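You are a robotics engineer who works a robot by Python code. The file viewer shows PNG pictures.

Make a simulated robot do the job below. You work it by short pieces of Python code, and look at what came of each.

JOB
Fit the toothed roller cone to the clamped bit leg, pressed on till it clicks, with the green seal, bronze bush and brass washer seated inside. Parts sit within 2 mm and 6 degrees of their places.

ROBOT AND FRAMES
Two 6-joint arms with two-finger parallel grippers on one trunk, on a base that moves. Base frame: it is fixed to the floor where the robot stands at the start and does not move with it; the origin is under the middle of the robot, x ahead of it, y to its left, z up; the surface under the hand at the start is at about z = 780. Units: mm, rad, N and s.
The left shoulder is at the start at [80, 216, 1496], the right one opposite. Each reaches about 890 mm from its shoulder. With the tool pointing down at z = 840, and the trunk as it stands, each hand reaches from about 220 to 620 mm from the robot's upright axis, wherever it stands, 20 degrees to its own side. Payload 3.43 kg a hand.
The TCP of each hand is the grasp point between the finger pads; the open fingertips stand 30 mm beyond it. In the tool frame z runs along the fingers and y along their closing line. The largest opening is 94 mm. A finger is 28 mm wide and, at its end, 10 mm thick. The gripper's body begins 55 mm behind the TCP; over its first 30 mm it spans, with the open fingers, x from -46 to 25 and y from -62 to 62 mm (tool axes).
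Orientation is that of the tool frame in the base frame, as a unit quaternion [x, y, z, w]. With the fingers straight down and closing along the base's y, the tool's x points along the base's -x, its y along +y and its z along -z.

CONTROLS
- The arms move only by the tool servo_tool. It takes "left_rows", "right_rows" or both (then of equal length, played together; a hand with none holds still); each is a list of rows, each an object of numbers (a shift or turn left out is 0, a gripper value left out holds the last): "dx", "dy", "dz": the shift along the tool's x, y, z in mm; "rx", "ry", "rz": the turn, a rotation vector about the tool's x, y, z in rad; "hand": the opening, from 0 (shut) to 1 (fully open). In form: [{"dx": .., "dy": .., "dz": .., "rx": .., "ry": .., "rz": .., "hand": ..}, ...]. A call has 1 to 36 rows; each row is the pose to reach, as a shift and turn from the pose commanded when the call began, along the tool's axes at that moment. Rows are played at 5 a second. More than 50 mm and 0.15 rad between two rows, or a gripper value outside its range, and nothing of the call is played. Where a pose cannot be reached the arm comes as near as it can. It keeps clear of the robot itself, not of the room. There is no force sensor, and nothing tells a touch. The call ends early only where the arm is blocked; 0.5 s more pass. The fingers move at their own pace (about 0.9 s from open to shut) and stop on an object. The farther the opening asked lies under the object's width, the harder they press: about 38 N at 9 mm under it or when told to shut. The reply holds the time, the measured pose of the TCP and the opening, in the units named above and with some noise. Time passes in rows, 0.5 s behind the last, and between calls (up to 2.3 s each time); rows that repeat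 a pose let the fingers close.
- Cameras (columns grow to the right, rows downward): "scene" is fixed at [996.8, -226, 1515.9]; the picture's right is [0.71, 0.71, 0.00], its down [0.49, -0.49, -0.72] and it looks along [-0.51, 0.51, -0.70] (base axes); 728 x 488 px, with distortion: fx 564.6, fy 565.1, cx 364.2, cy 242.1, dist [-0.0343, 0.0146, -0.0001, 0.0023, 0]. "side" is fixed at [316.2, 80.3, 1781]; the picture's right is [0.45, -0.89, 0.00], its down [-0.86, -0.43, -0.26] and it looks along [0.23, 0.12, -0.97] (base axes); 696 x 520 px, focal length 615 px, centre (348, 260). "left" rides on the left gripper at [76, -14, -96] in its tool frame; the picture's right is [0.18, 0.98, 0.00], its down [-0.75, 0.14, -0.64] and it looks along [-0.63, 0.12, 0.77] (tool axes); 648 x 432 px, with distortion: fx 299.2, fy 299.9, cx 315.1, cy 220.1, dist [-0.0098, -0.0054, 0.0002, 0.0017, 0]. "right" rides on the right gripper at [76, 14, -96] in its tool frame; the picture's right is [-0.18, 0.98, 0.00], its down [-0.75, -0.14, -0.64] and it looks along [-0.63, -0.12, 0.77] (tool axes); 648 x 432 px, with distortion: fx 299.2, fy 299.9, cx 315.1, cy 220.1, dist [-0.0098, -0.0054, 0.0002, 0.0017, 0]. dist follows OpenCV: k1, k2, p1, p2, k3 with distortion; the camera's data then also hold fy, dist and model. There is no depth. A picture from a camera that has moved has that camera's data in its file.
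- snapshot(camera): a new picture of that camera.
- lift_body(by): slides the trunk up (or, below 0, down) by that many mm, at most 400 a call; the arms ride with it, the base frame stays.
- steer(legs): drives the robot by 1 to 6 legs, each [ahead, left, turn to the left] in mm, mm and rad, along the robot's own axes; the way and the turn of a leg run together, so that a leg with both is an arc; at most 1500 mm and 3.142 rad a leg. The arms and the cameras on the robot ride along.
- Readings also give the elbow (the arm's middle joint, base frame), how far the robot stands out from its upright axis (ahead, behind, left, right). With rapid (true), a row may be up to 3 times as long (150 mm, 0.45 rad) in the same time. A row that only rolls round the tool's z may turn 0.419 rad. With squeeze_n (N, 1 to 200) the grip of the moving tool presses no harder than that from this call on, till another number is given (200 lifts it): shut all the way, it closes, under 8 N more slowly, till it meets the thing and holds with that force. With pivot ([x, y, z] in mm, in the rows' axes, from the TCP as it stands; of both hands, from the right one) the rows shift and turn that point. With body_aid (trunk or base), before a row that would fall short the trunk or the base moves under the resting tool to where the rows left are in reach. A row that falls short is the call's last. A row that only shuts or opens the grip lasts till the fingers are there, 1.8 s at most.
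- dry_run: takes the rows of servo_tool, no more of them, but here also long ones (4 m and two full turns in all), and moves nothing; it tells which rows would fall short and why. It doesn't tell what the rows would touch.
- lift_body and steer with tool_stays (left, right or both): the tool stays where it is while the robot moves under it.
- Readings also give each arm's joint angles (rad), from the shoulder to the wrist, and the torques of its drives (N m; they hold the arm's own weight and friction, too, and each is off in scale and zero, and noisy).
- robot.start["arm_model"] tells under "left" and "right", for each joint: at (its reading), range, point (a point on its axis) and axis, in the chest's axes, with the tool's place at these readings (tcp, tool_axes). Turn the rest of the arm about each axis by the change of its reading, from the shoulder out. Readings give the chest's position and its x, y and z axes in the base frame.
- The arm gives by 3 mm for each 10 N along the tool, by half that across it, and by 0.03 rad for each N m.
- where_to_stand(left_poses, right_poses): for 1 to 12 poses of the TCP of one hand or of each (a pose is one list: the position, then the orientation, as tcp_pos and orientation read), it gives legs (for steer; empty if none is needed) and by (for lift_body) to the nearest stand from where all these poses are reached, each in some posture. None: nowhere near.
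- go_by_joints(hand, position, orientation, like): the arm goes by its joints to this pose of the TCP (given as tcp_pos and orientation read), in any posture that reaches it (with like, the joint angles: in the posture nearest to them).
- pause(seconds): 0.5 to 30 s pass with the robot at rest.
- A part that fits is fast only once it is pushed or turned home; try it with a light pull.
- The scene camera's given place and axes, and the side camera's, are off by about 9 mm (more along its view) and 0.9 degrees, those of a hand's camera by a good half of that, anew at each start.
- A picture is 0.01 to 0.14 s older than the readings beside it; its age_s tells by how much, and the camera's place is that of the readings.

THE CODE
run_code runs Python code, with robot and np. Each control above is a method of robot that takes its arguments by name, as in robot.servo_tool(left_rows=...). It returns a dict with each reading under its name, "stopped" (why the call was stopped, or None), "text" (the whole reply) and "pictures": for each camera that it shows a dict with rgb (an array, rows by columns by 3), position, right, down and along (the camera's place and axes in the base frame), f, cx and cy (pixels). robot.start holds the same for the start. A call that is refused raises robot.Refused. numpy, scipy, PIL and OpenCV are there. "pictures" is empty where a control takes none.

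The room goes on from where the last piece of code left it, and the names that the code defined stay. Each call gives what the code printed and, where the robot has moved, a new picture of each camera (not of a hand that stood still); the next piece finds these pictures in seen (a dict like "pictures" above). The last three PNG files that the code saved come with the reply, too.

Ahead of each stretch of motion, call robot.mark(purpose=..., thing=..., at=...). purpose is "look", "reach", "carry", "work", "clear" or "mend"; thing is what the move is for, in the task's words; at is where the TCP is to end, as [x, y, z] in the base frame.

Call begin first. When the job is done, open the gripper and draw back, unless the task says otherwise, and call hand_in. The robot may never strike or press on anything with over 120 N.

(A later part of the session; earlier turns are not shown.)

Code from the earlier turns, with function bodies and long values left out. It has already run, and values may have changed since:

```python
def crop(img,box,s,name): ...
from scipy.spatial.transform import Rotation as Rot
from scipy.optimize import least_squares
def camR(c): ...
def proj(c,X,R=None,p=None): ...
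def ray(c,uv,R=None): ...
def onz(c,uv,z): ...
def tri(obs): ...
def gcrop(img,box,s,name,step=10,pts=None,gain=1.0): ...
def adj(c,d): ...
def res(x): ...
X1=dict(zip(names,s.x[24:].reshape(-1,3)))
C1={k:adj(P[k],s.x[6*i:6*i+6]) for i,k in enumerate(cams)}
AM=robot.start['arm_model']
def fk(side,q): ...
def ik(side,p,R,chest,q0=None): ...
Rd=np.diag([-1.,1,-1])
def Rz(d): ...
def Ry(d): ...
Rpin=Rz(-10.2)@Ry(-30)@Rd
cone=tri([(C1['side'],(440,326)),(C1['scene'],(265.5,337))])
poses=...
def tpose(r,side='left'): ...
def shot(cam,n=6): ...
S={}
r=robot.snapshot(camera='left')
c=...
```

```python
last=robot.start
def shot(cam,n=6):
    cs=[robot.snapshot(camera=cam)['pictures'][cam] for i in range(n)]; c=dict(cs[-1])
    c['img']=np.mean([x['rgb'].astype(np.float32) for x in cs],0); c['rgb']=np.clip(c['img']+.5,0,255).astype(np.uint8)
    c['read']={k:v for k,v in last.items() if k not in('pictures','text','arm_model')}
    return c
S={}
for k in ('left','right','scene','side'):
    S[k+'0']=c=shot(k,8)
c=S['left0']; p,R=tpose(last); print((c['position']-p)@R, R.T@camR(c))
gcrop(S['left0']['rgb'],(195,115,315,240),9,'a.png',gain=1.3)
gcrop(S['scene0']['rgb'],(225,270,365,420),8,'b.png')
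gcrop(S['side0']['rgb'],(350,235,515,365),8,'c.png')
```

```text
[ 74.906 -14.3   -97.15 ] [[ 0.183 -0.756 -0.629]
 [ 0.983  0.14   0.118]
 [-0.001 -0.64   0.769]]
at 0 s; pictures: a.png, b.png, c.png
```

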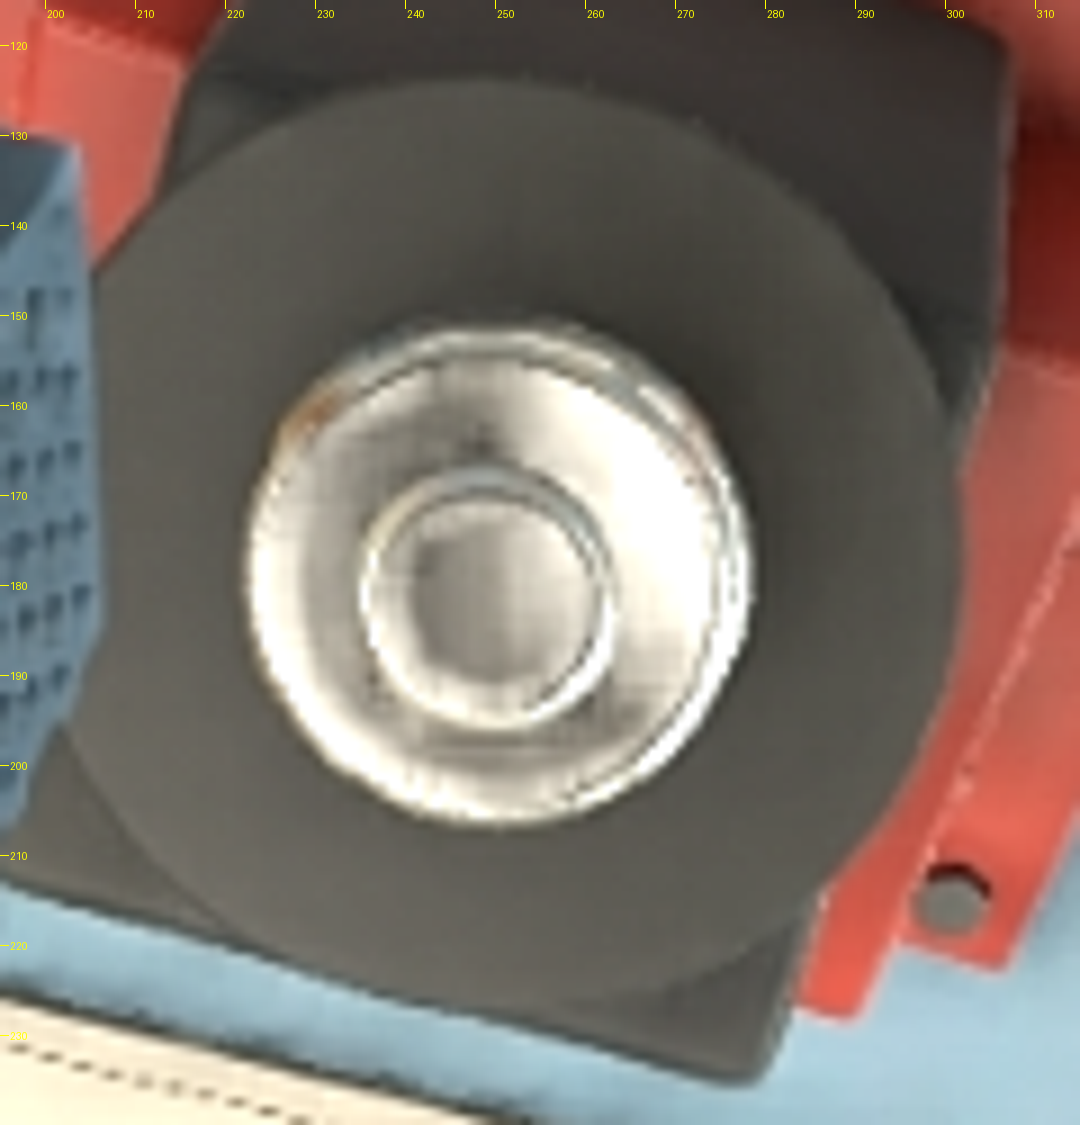

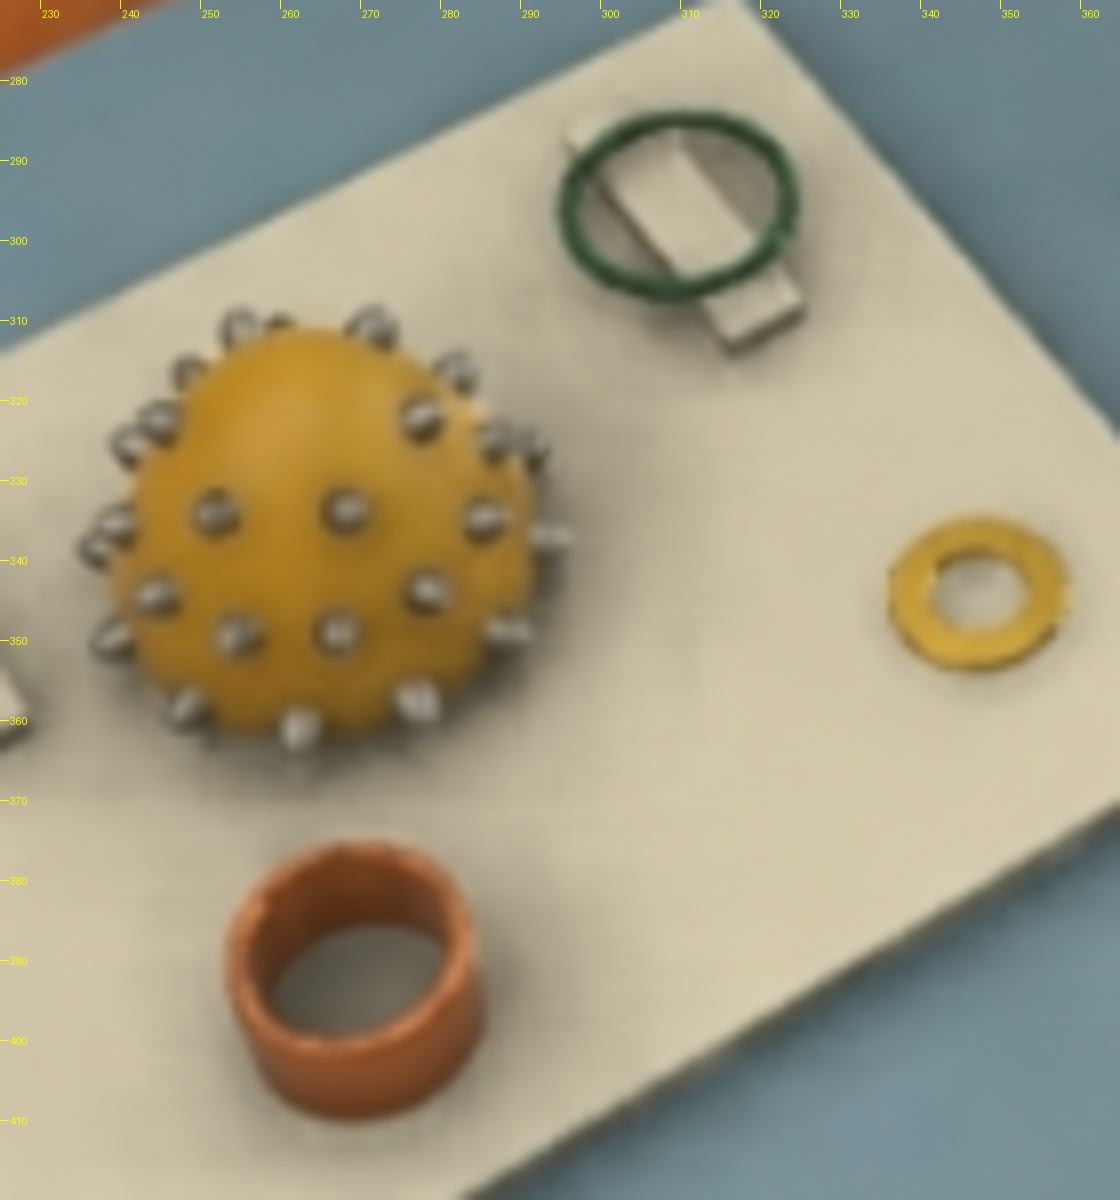

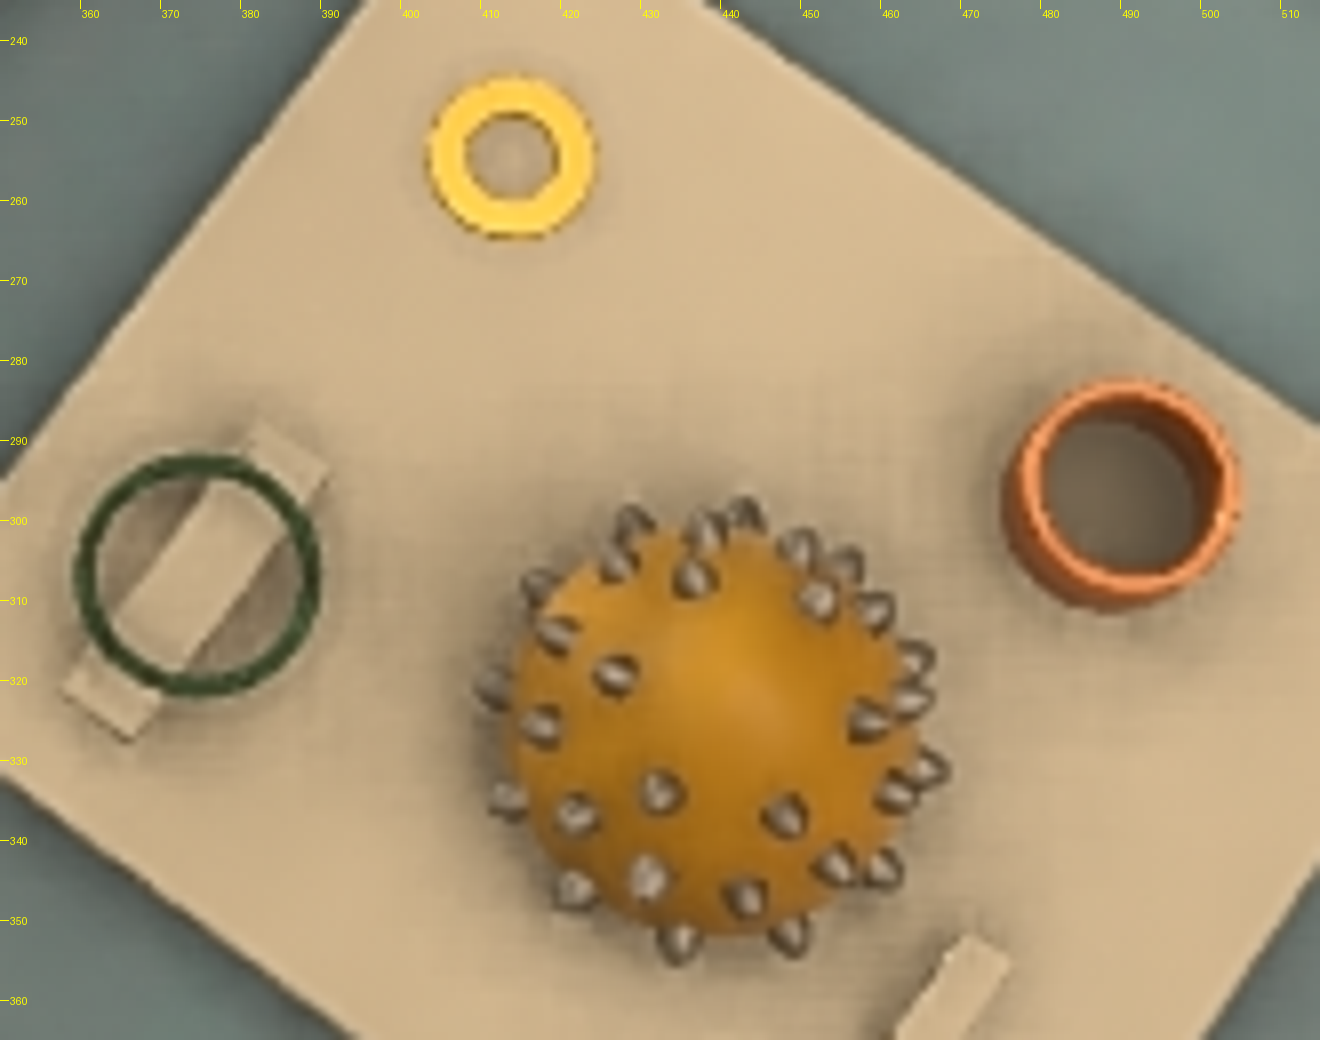

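```python
from scipy.interpolate import PchipInterpolator, CubicSpline
CMD={'left':[np.array([551.1,340.8,999.6]),Rd.copy()],'right':[np.array([603.3,-81.5,1108.6]),Rd.copy()]}
HAND={'left':1.0,'right':1.0}
LOG=[]
def path(side,wps,step=40,astep=0.12,n=None,ease=True):
    # wps: list of (p,R,hand or None)
    p0,R0=CMD[side]; ps=[p0]; rv=[np.zeros(3)]; hs=[HAND[side]]
    for p,R,h in wps:
        ps.append(np.array(p,float)); rv.append(Rot.from_matrix(R0.T@R).as_rotvec()); hs.append(hs[-1] if h is None else h)
    ps=np.array(ps); rv=np.array(rv); hs=np.array(hs)
    seg=[max(np.linalg.norm(ps[i+1]-ps[i])/step,np.linalg.norm(rv[i+1]-rv[i])/astep,1e-3) for i in range(len(wps))]
    t=np.r_[0,np.cumsum(seg)]
    if n is None: n=max(2,int(np.ceil(t[-1]*(1.3 if ease else 1))))
    u=np.arange(1,n+1)/n
    if ease: u=0.5*u+0.5*(3*u**2-2*u**3)
    tt=u*t[-1]
    return list(zip(PchipInterpolator(t,ps)(tt),[R0@Rot.from_rotvec(v).as_matrix() for v in PchipInterpolator(t,rv)(tt)],np.interp(tt,t,hs)))
def torows(side,pts):
    p0,R0=CMD[side]; rows=[]
    for p,R,h in pts:
        d=R0.T@(p-p0); v=Rot.from_matrix(R0.T@R).as_rotvec()
        row=dict(dx=float(d[0]),dy=float(d[1]),dz=float(d[2]),rx=float(v[0]),ry=float(v[1]),rz=float(v[2]))
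        if h is not None and abs(h-HAND[side])>1e-6 or (rows and 'hand' in rows[-1] and h is not None): row['hand']=float(np.clip(h,0,1))
        rows.append(row)
    return rows
def report(r):
    global last; last=r
    p,R=tpose(r); cp,cR=CMD['left']
    print('t',r['clock'],'stopped',r['stopped'],'tcp',p,'err(tool)',(cR.T@(p-cp)).round(2),'rot err',Rot.from_matrix(cR.T@R).as_rotvec().round(4),'open',r['left_opening'],'chest',r['chest position'])
    print('   q',r['left_joint angles'],'tau',r['left_joint torques'])
    LOG.append((cp.copy(),cR.copy(),{k:v for k,v in r.items() if k!='pictures'},{k:{a:b for a,b in v.items() if a!='rgb'} for k,v in r['pictures'].items()}))
def play(left=None,right=None,**kw):
    a={}
    if left is not None: a['left_rows']=torows('left',left)
    if right is not None: a['right_rows']=torows('right',right)
    r=robot.servo_tool(**a,**kw)
    for s,pts in (('left',left),('right',right)):
        if pts is not None:
            CMD[s]=[np.array(pts[-1][0]),pts[-1][1]]
            if pts[-1][2] is not None: HAND[s]=pts[-1][2]
    report(r); return r
Rg=Rz(-10.2)@Rd
L=path('left',[([490,126,1000],Rg,72/94)]); Rr=path('right',[([500,-290,1109],Rd,None)],n=len(L))
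print(len(L)); print(robot.dry_run(left_rows=torows('left',L),right_rows=torows('right',Rr))['text'])
robot.mark(purpose='reach',thing='green seal',at=[496,126,835])
r=play(L,Rr); print(r['text']); print(r['pictures'].keys())
S['L1']=shot('left'); S['scene1']=shot('scene'); S['side1']=shot('side')
```

```text
8
right hand would fall short: row 2, 3, 4, 5, 6, 7, 8 (row 2: joint 5 at its end (1 is at the shoulder); short by 29.0 mm and 0.0 rad; no clear posture reaches the last pose from here; it does with the base -141.0 mm ahead and 141.0 to the left; it does with the tool turned by [0.0, -0.262, 0.0] rad about the base axes; with body_aid the robot looks for a place from which the rows are in reach)
t 1.4 stopped None tcp [ 539.5  296.7 1002.1] err(tool) [-18.49 176.77  -2.1 ] rot err [ 0.002 -0.    -0.148] open 89.0 chest [-0.4, -0.6, 1496.0]
   q [0.175, 0.321, 0.0, 1.504, 0.0, -1.826, -0.206] tau [0.49, 14.95, -0.3, 6.46, -0.07, -0.09, -0.03]
clock: 1.4
left_tcp_pos: [539.5, 296.7, 1002.1]
left_orientation: [0.015, 1.0, -0.001, 0.0]
left_opening: 89.0
left_joint angles: [0.175, 0.321, 0.0, 1.504, 0.0, -1.826, -0.206]
left_joint torques: [0.49, 14.95, -0.3, 6.46, -0.07, -0.09, -0.03]
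left_elbow: [224.6, 240.8, 1159.5]
right_tcp_pos: [595.8, -100.0, 1108.3]
right_orientation: [0.0, 1.0, 0.0, 0.0]
right_opening: 93.8
right_joint angles: [-0.222, 0.571, 0.0, 1.442, 0.0, -2.012, 0.222]
right_joint torques: [0.48, 17.45, -0.06, 6.92, 0.11, -0.29, -0.14]
right_elbow: [300.8, -164.0, 1211.6]
right hand out of reach, approached as far as the arm can: row 2 (row 2: joint 5 at its end (1 is at the shoulder); short by 28.0 mm and 0.0 rad)
left joints allow a turn about the tool's z of: [2.793, -3.142]
right joints allow a turn about the tool's z of: [2.793, -3.142]
trunk travel left (down, up): [-827.0, 13.0]
robot x, y, heading: [-0.1, 1.6, -0.0]
stands out: [644.0, 332.0, 356.0, 304.0]
chest position: [-0.4, -0.6, 1496.0]
chest axes: [[1.0, 0.0, 0.0], [0.0, 1.0, 0.0004], [0.0, -0.0004, 1.0]]
dict_keys([])
at 1 s; pictures: scene, right, left, side
```

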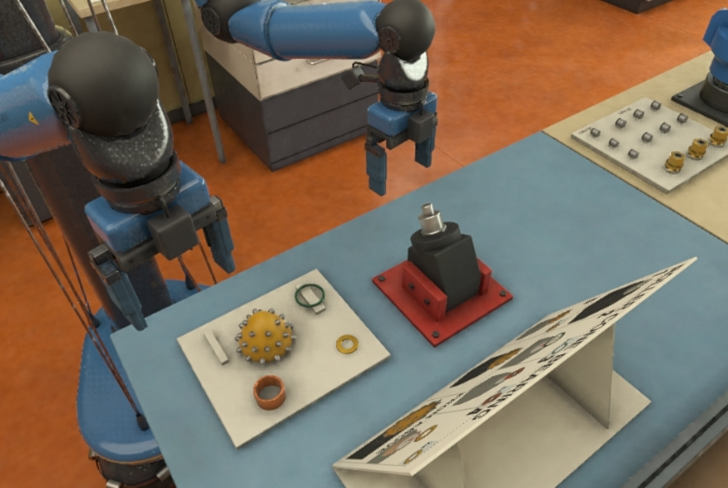

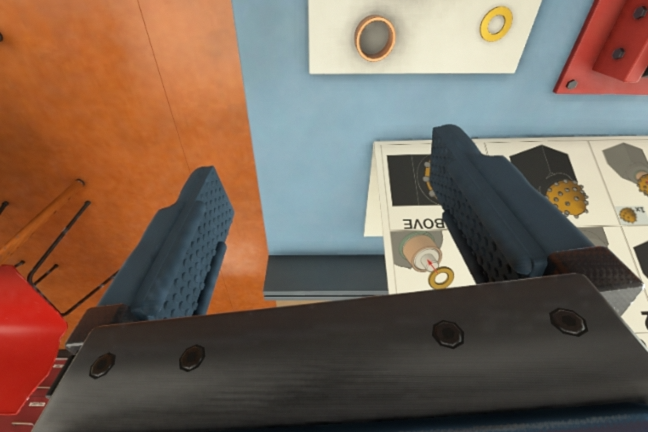

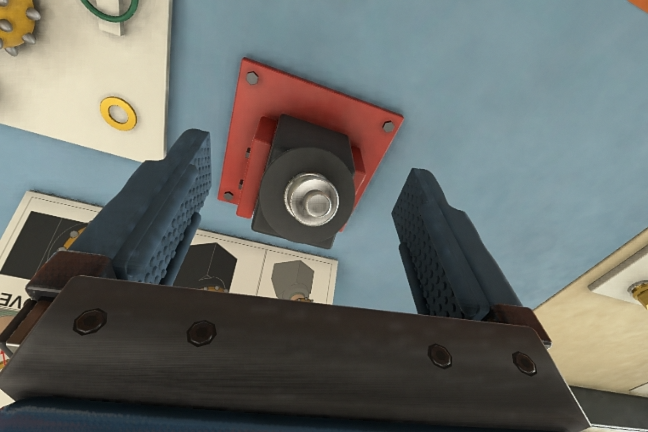

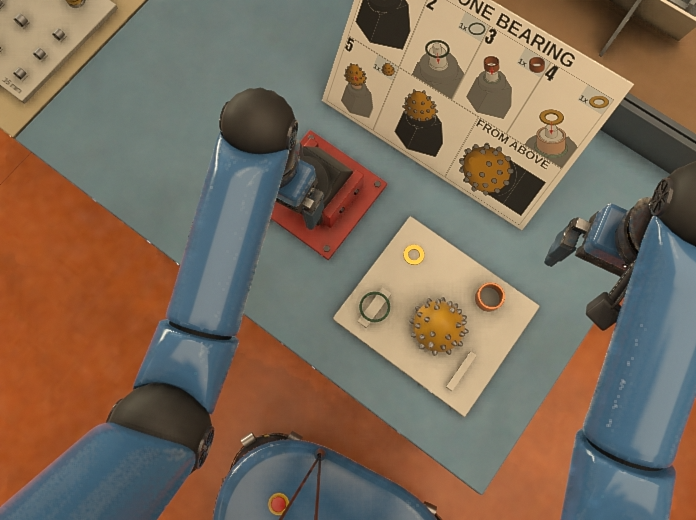

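```python
print(L[1][0],Rot.from_matrix(L[1][1]).as_quat(),L[1][2]*94,Rr[1][0])
c=S['L1']; p,R=tpose(last); print(c['position'],(c['position']-p)@R, R.T@camR(c))
pf,Rf=fk('left',last['left_joint angles']); print(pf,pf+np.array(last['chest position']))
pf,Rf=fk('left',robot.start['left_joint angles']); print(pf,pf+np.array(robot.start['chest position']))
CMD['left']=[L[1][0].copy(),L[1][1].copy()]; HAND['left']=L[1][2]
CMD['right']=[np.array(last['right_tcp_pos']),Rd.copy()]
L=path('left',[([490,126,1000],Rg,72/94)]); Rr=path('right',[([590,-290,1070],Rd,None)],n=len(L))
d=robot.dry_run(left_rows=torows('left',L),right_rows=torows('right',Rr)); print(d)
```

```text
[538.689 297.169 999.681] [0.018 1.    0.    0.   ] 89.53125 [ 582.317 -123.852 1108.681]
[ 462.6  283.5 1099. ] [ 76.467 -15.694 -96.871] [[ 0.183 -0.754 -0.631]
 [ 0.983  0.138  0.12 ]
 [-0.004 -0.642  0.767]]
[ 538.565  296.69  -492.794] [ 538.165  296.09  1003.206]
[ 550.923  340.904 -495.115] [552.223 341.404 999.485]
{'stopped': None, 'text': 'every row is in reach', 'every row is in reach': '', 'pictures': {}}
at 1 s; pictures: scene, side
```

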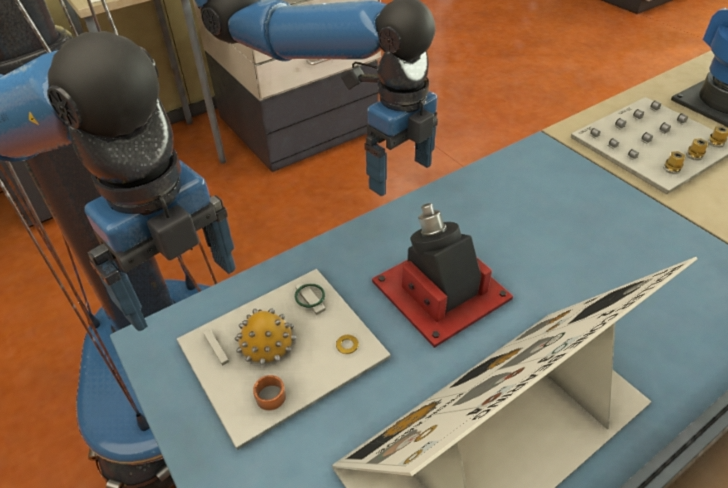

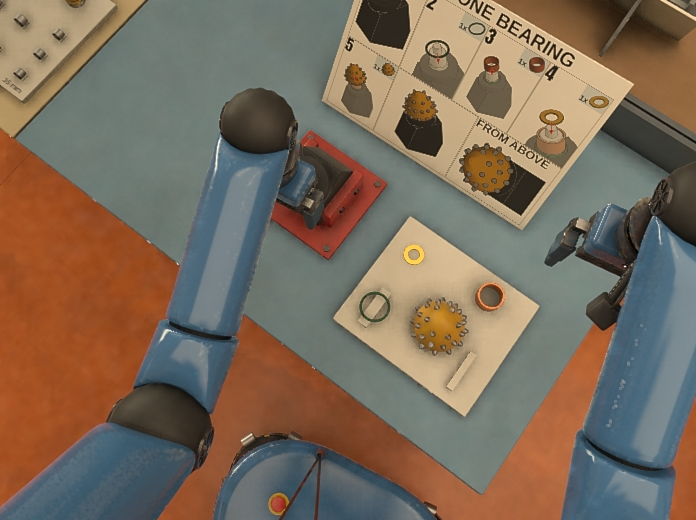

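```python
def play(left=None,right=None,**kw):
    a={}
    if left is not None: a['left_rows']=torows('left',left)
    if right is not None: a['right_rows']=torows('right',right)
    d=robot.dry_run(**a,**({'pivot':kw['pivot']} if 'pivot' in kw else {}))
    if 'every row is in reach' not in d['text']: raise RuntimeError('not played: '+d['text'])
    r=robot.servo_tool(**a,**kw)
    for s,pts in (('left',left),('right',right)):
        if pts is not None:
            CMD[s]=[np.array(pts[-1][0]),pts[-1][1]]
            if pts[-1][2] is not None: HAND[s]=pts[-1][2]
    report(r)
    extra=[l for l in r['text'].split('\n') if l.split(':')[0] not in r or 'block' in l or 'short' in l]
    if extra: print('   ',extra)
    return r
def lshot(name,n=6):
    c=S[name]=shot('left',n); c['cmd']=(CMD['left'][0].copy(),CMD['left'][1].copy())
    p,R=tpose(last); pf,Rf=fk('left',last['left_joint angles'])
    print(name,'cam in tool',(c['position']-p)@R,'fk',pf,'fk-cmd',pf-CMD['left'][0],'fk rot',Rot.from_matrix(CMD['left'][1].T@Rf).as_rotvec().round(4)); return c
robot.mark(purpose='reach',thing='green seal',at=[496,126,835])
r=play(L,Rr); lshot('L2'); S['scene2']=shot('scene'); S['side2']=shot('side')
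```

```text
t 3.8 stopped None tcp [ 492.   128.8 1000.8] err(tool) [-1.47  3.11 -0.8 ] rot err [0.    0.004 0.002] open 72.0 chest [-0.1, -0.3, 1496.0]
   q [-0.208, 0.195, 0.0, 1.676, 0.002, -1.874, 0.028] tau [-0.01, 13.36, -0.53, 5.56, -0.19, -0.01, 0.03]
L2 cam in tool [ 76.728 -16.181 -96.789] fk [ 490.844  128.43  -494.463] fk-cmd [    0.844     2.43  -1494.463] fk rot [0.002 0.003 0.003]
at 4 s; pictures: scene, right, left, side
```

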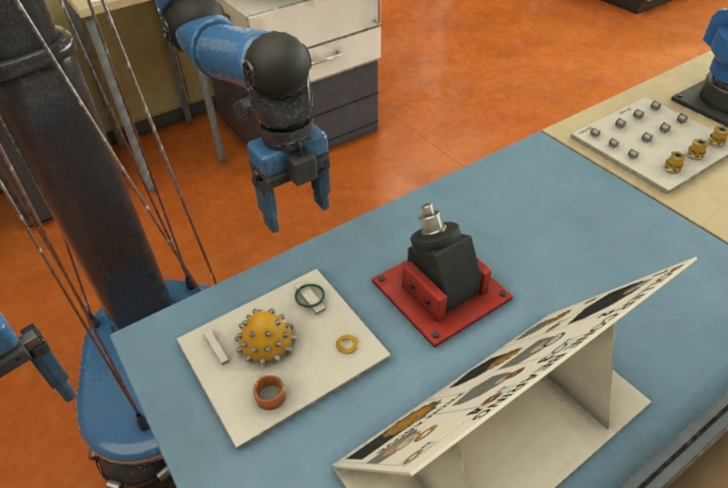

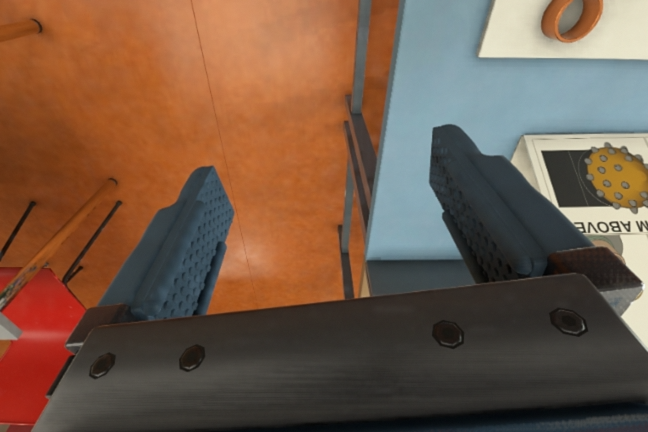

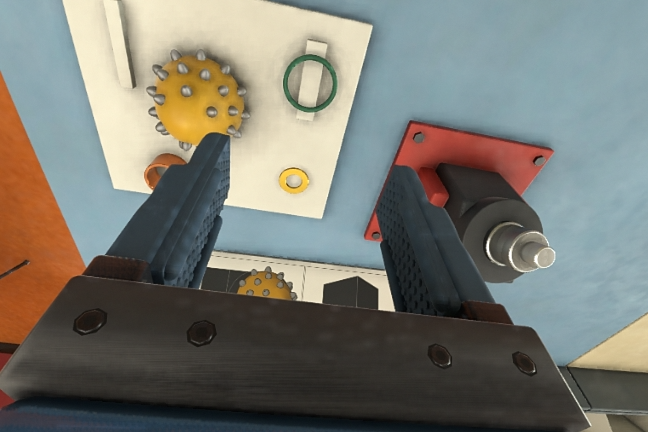

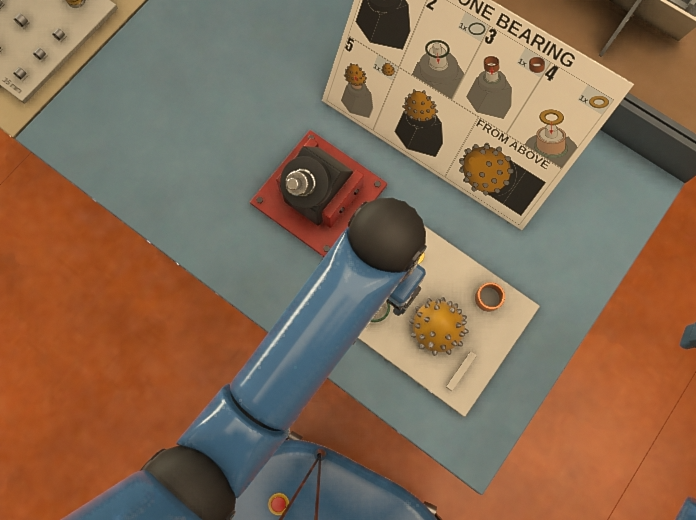

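```python
print(S['L2']['position'],seen['left']['position'],S['L2']['along'],seen['left']['along'],S['L2']['right'],seen['left']['right'])
c=lshot('L2b'); print(c['position'])
print({k:v for k,v in seen['left'].items() if k!='rgb'})
gcrop(c['rgb'],(350,110,570,290),6,'a.png')
gcrop(c['rgb'],(100,0,390,230),5,'b.png')
gcrop(S['side2']['rgb'],(260,140,350,230),12,'c.png')
```

```text
[ 414.   126.6 1097.9] [ 414.   126.6 1097.9] [ 0.64   0.001 -0.769] [ 0.64   0.001 -0.769] [-0.004  1.    -0.002] [-0.004  1.    -0.002]
L2b cam in tool [ 76.728 -16.181 -96.789] fk [ 490.844  128.43  -494.463] fk-cmd [    0.844     2.43  -1494.463] fk rot [0.002 0.003 0.003]
[ 414.   126.6 1097.9]
{'position': array([ 414. ,  126.6, 1097.9]), 'right': array([-0.004,  1.   , -0.002]), 'down': array([0.769, 0.004, 0.64 ]), 'along': array([ 0.64 ,  0.001, -0.769]), 'f': 299.2, 'cx': 315.1, 'cy': 220.1, 'fy': 299.9, 'dist': array([-0.01 , -0.005,  0.   ,  0.002,  0.   ]), 'model': 'radial', 'age_s': 0.03}
at 4 s; pictures: a.png, b.png, c.png
```

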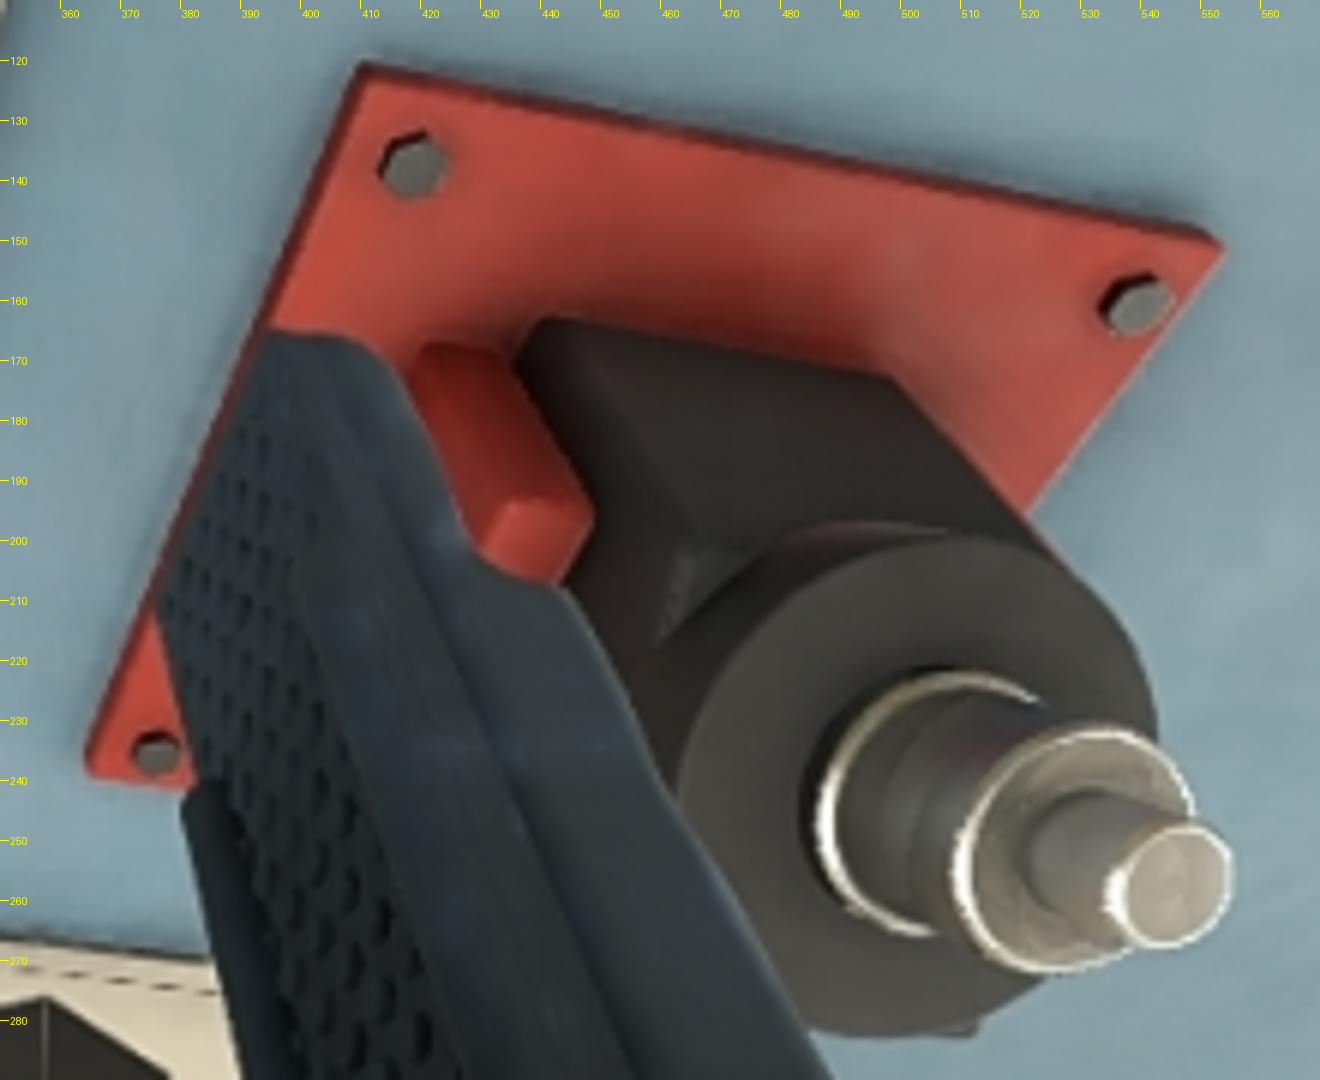

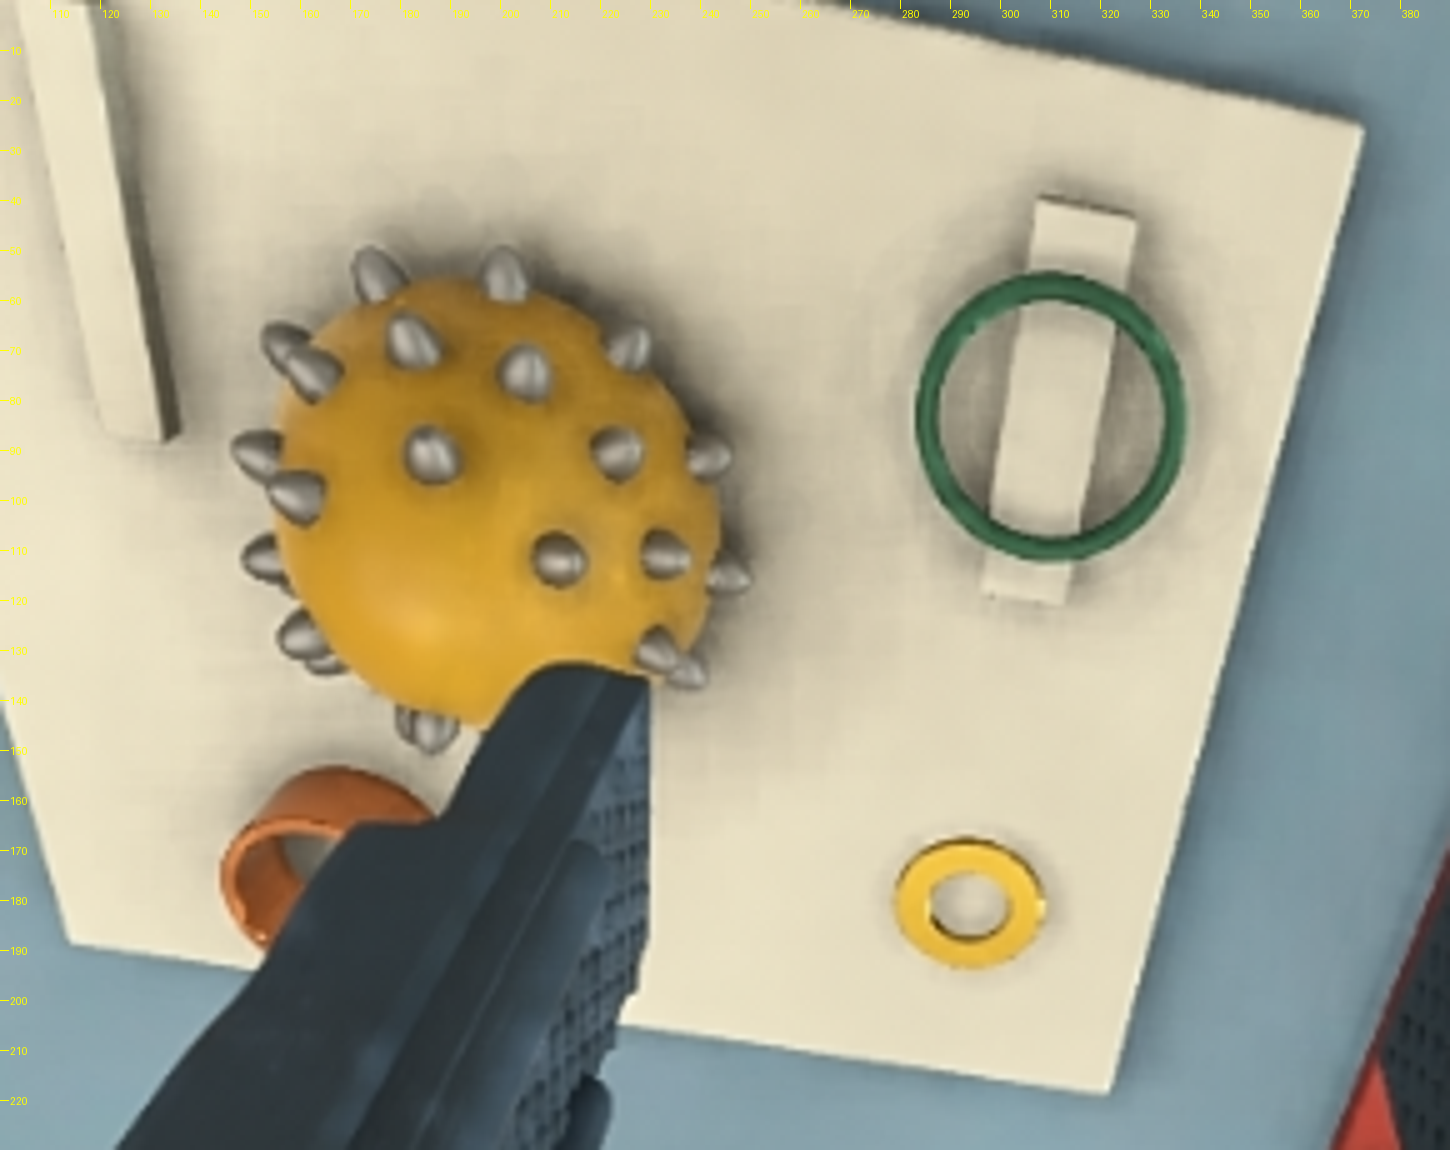

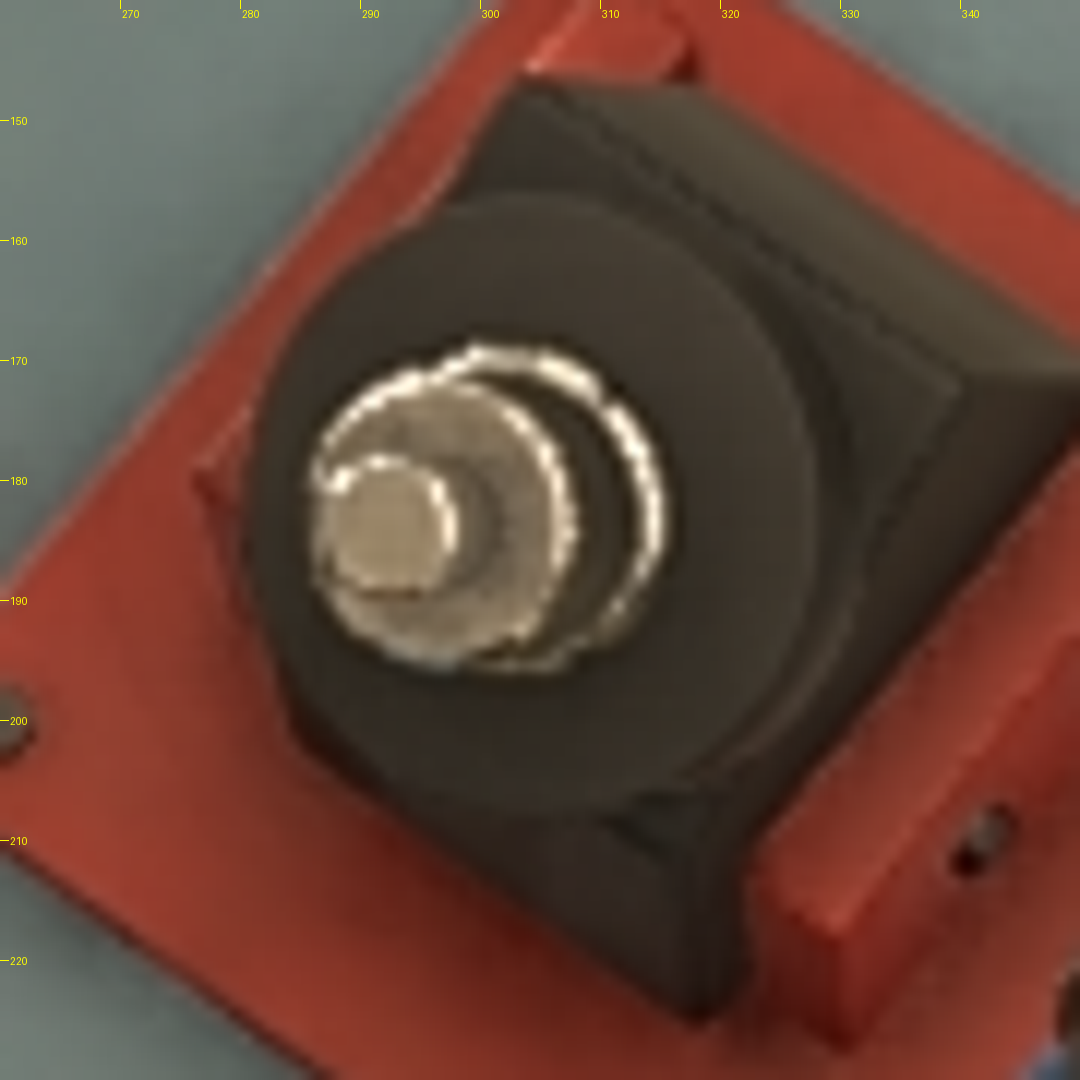

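```python
r=robot.lift_body(by=-100)
for s_ in CMD: CMD[s_][0]=CMD[s_][0]+np.array([0,0,-100.])
report(r); c=lshot('L3'); S['scene3']=shot('scene')
gcrop(c['rgb'],(400,180,648,400),5,'a.png')
gcrop(c['rgb'],(200,40,420,290),5,'b.png')
gcrop(c['rgb'],(0,0,260,230),5,'c.png')
```

```text
t 5.5 stopped None tcp [491.4 127.1 900.9] err(tool) [-1.18  1.33 -0.9 ] rot err [0.    0.002 0.002] open 72.0 chest [-0.1, -0.6, 1394.9]
   q [-0.209, 0.195, 0.0, 1.677, 0.002, -1.876, 0.03] tau [0.34, 11.79, 0.13, 5.96, -0.12, 0.0, -0.03]
L3 cam in tool [ 77.322 -14.071 -96.344] fk [ 490.498  128.074 -494.148] fk-cmd [    0.498     2.074 -1394.148] fk rot [0.002 0.004 0.002]
at 6 s; pictures: scene, right, left, side, a.png, b.png, c.png
```

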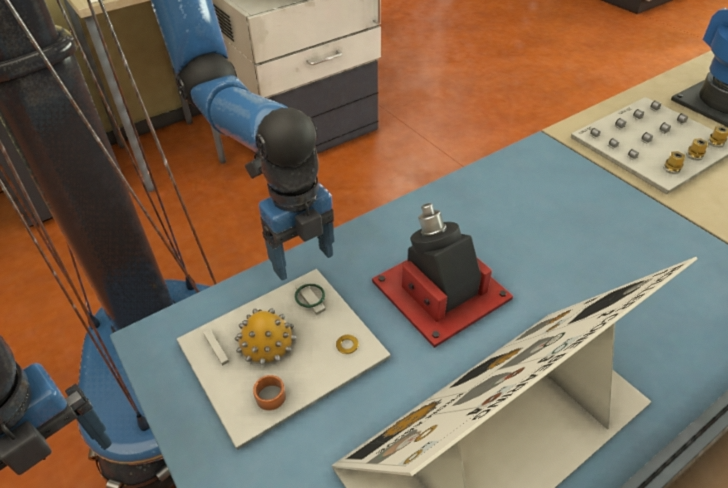

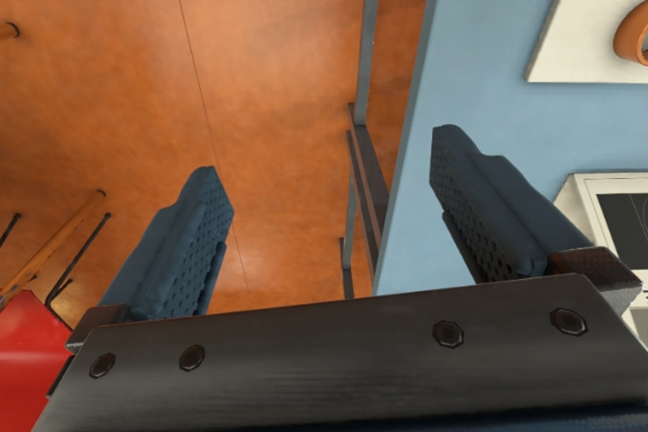

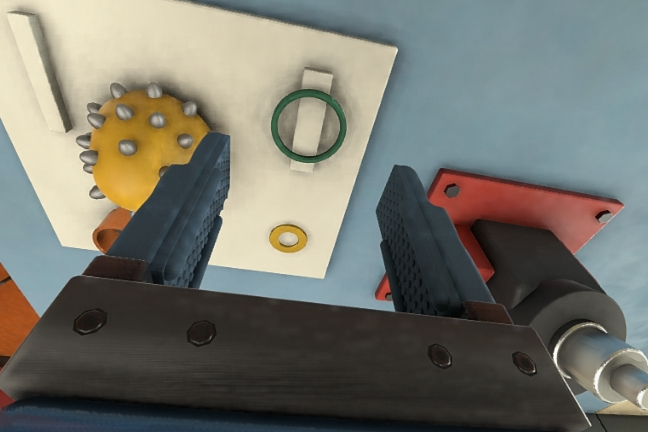

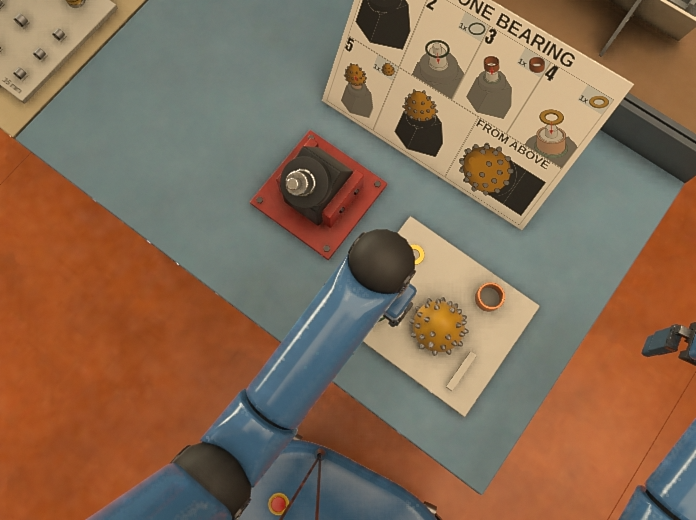

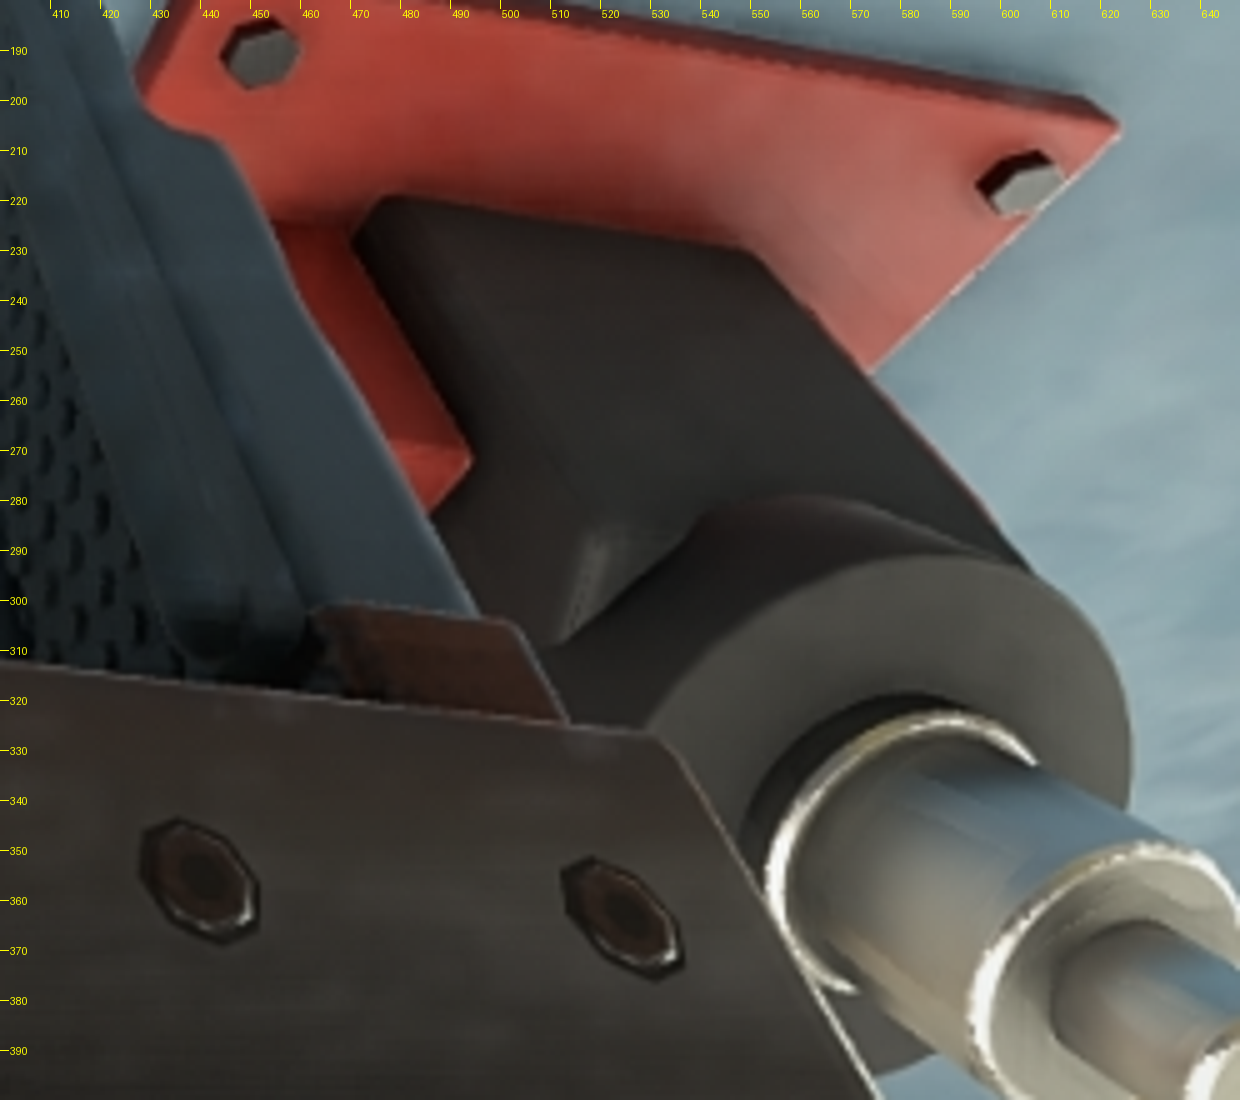

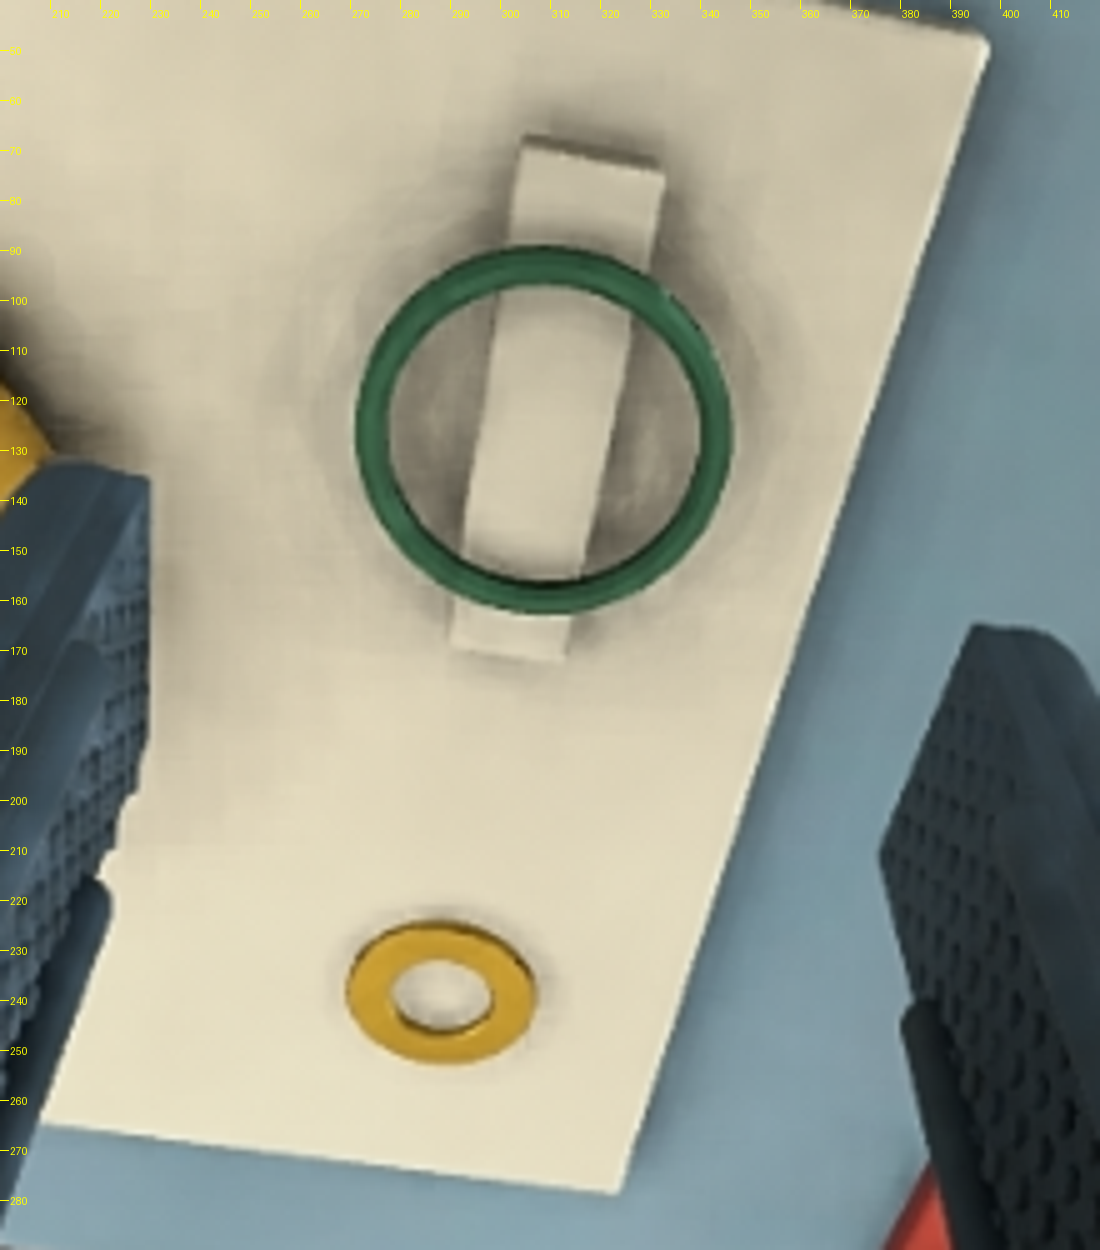

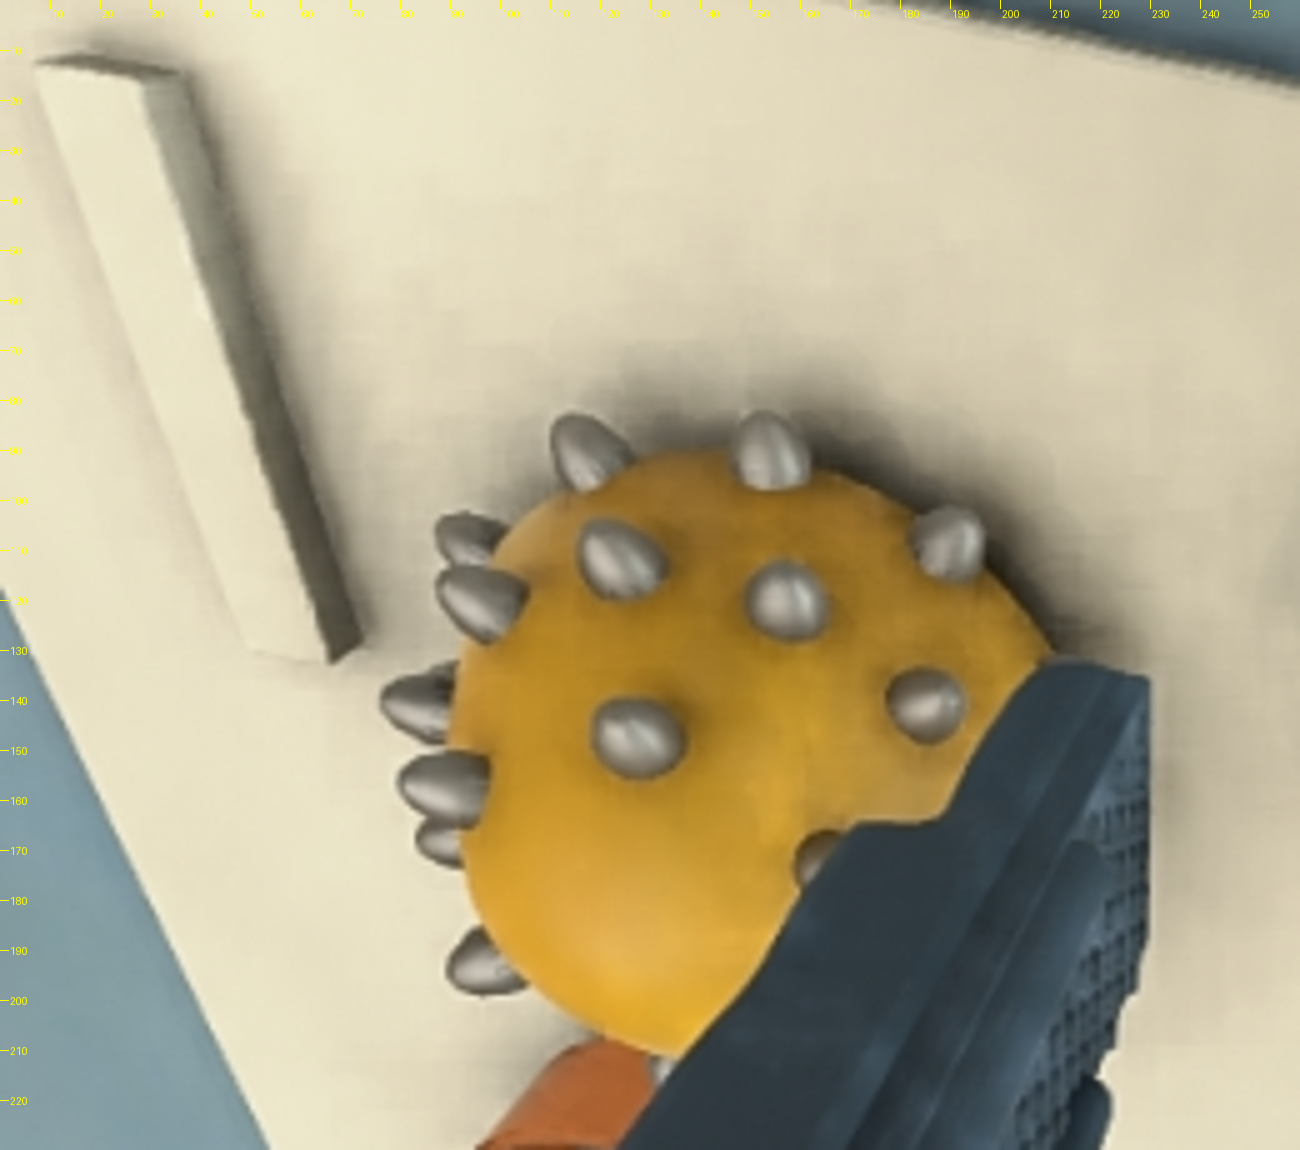

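```python
gcrop(S['L1']['rgb'],(210,50,410,260),6,'a.png')
gcrop(S['L1']['rgb'],(0,0,200,180),6,'b.png')
gcrop(S['left0']['rgb'],(160,110,460,250),5,'c.png',gain=1.4)
```

```text
at 6 s; pictures: a.png, b.png, c.png
```

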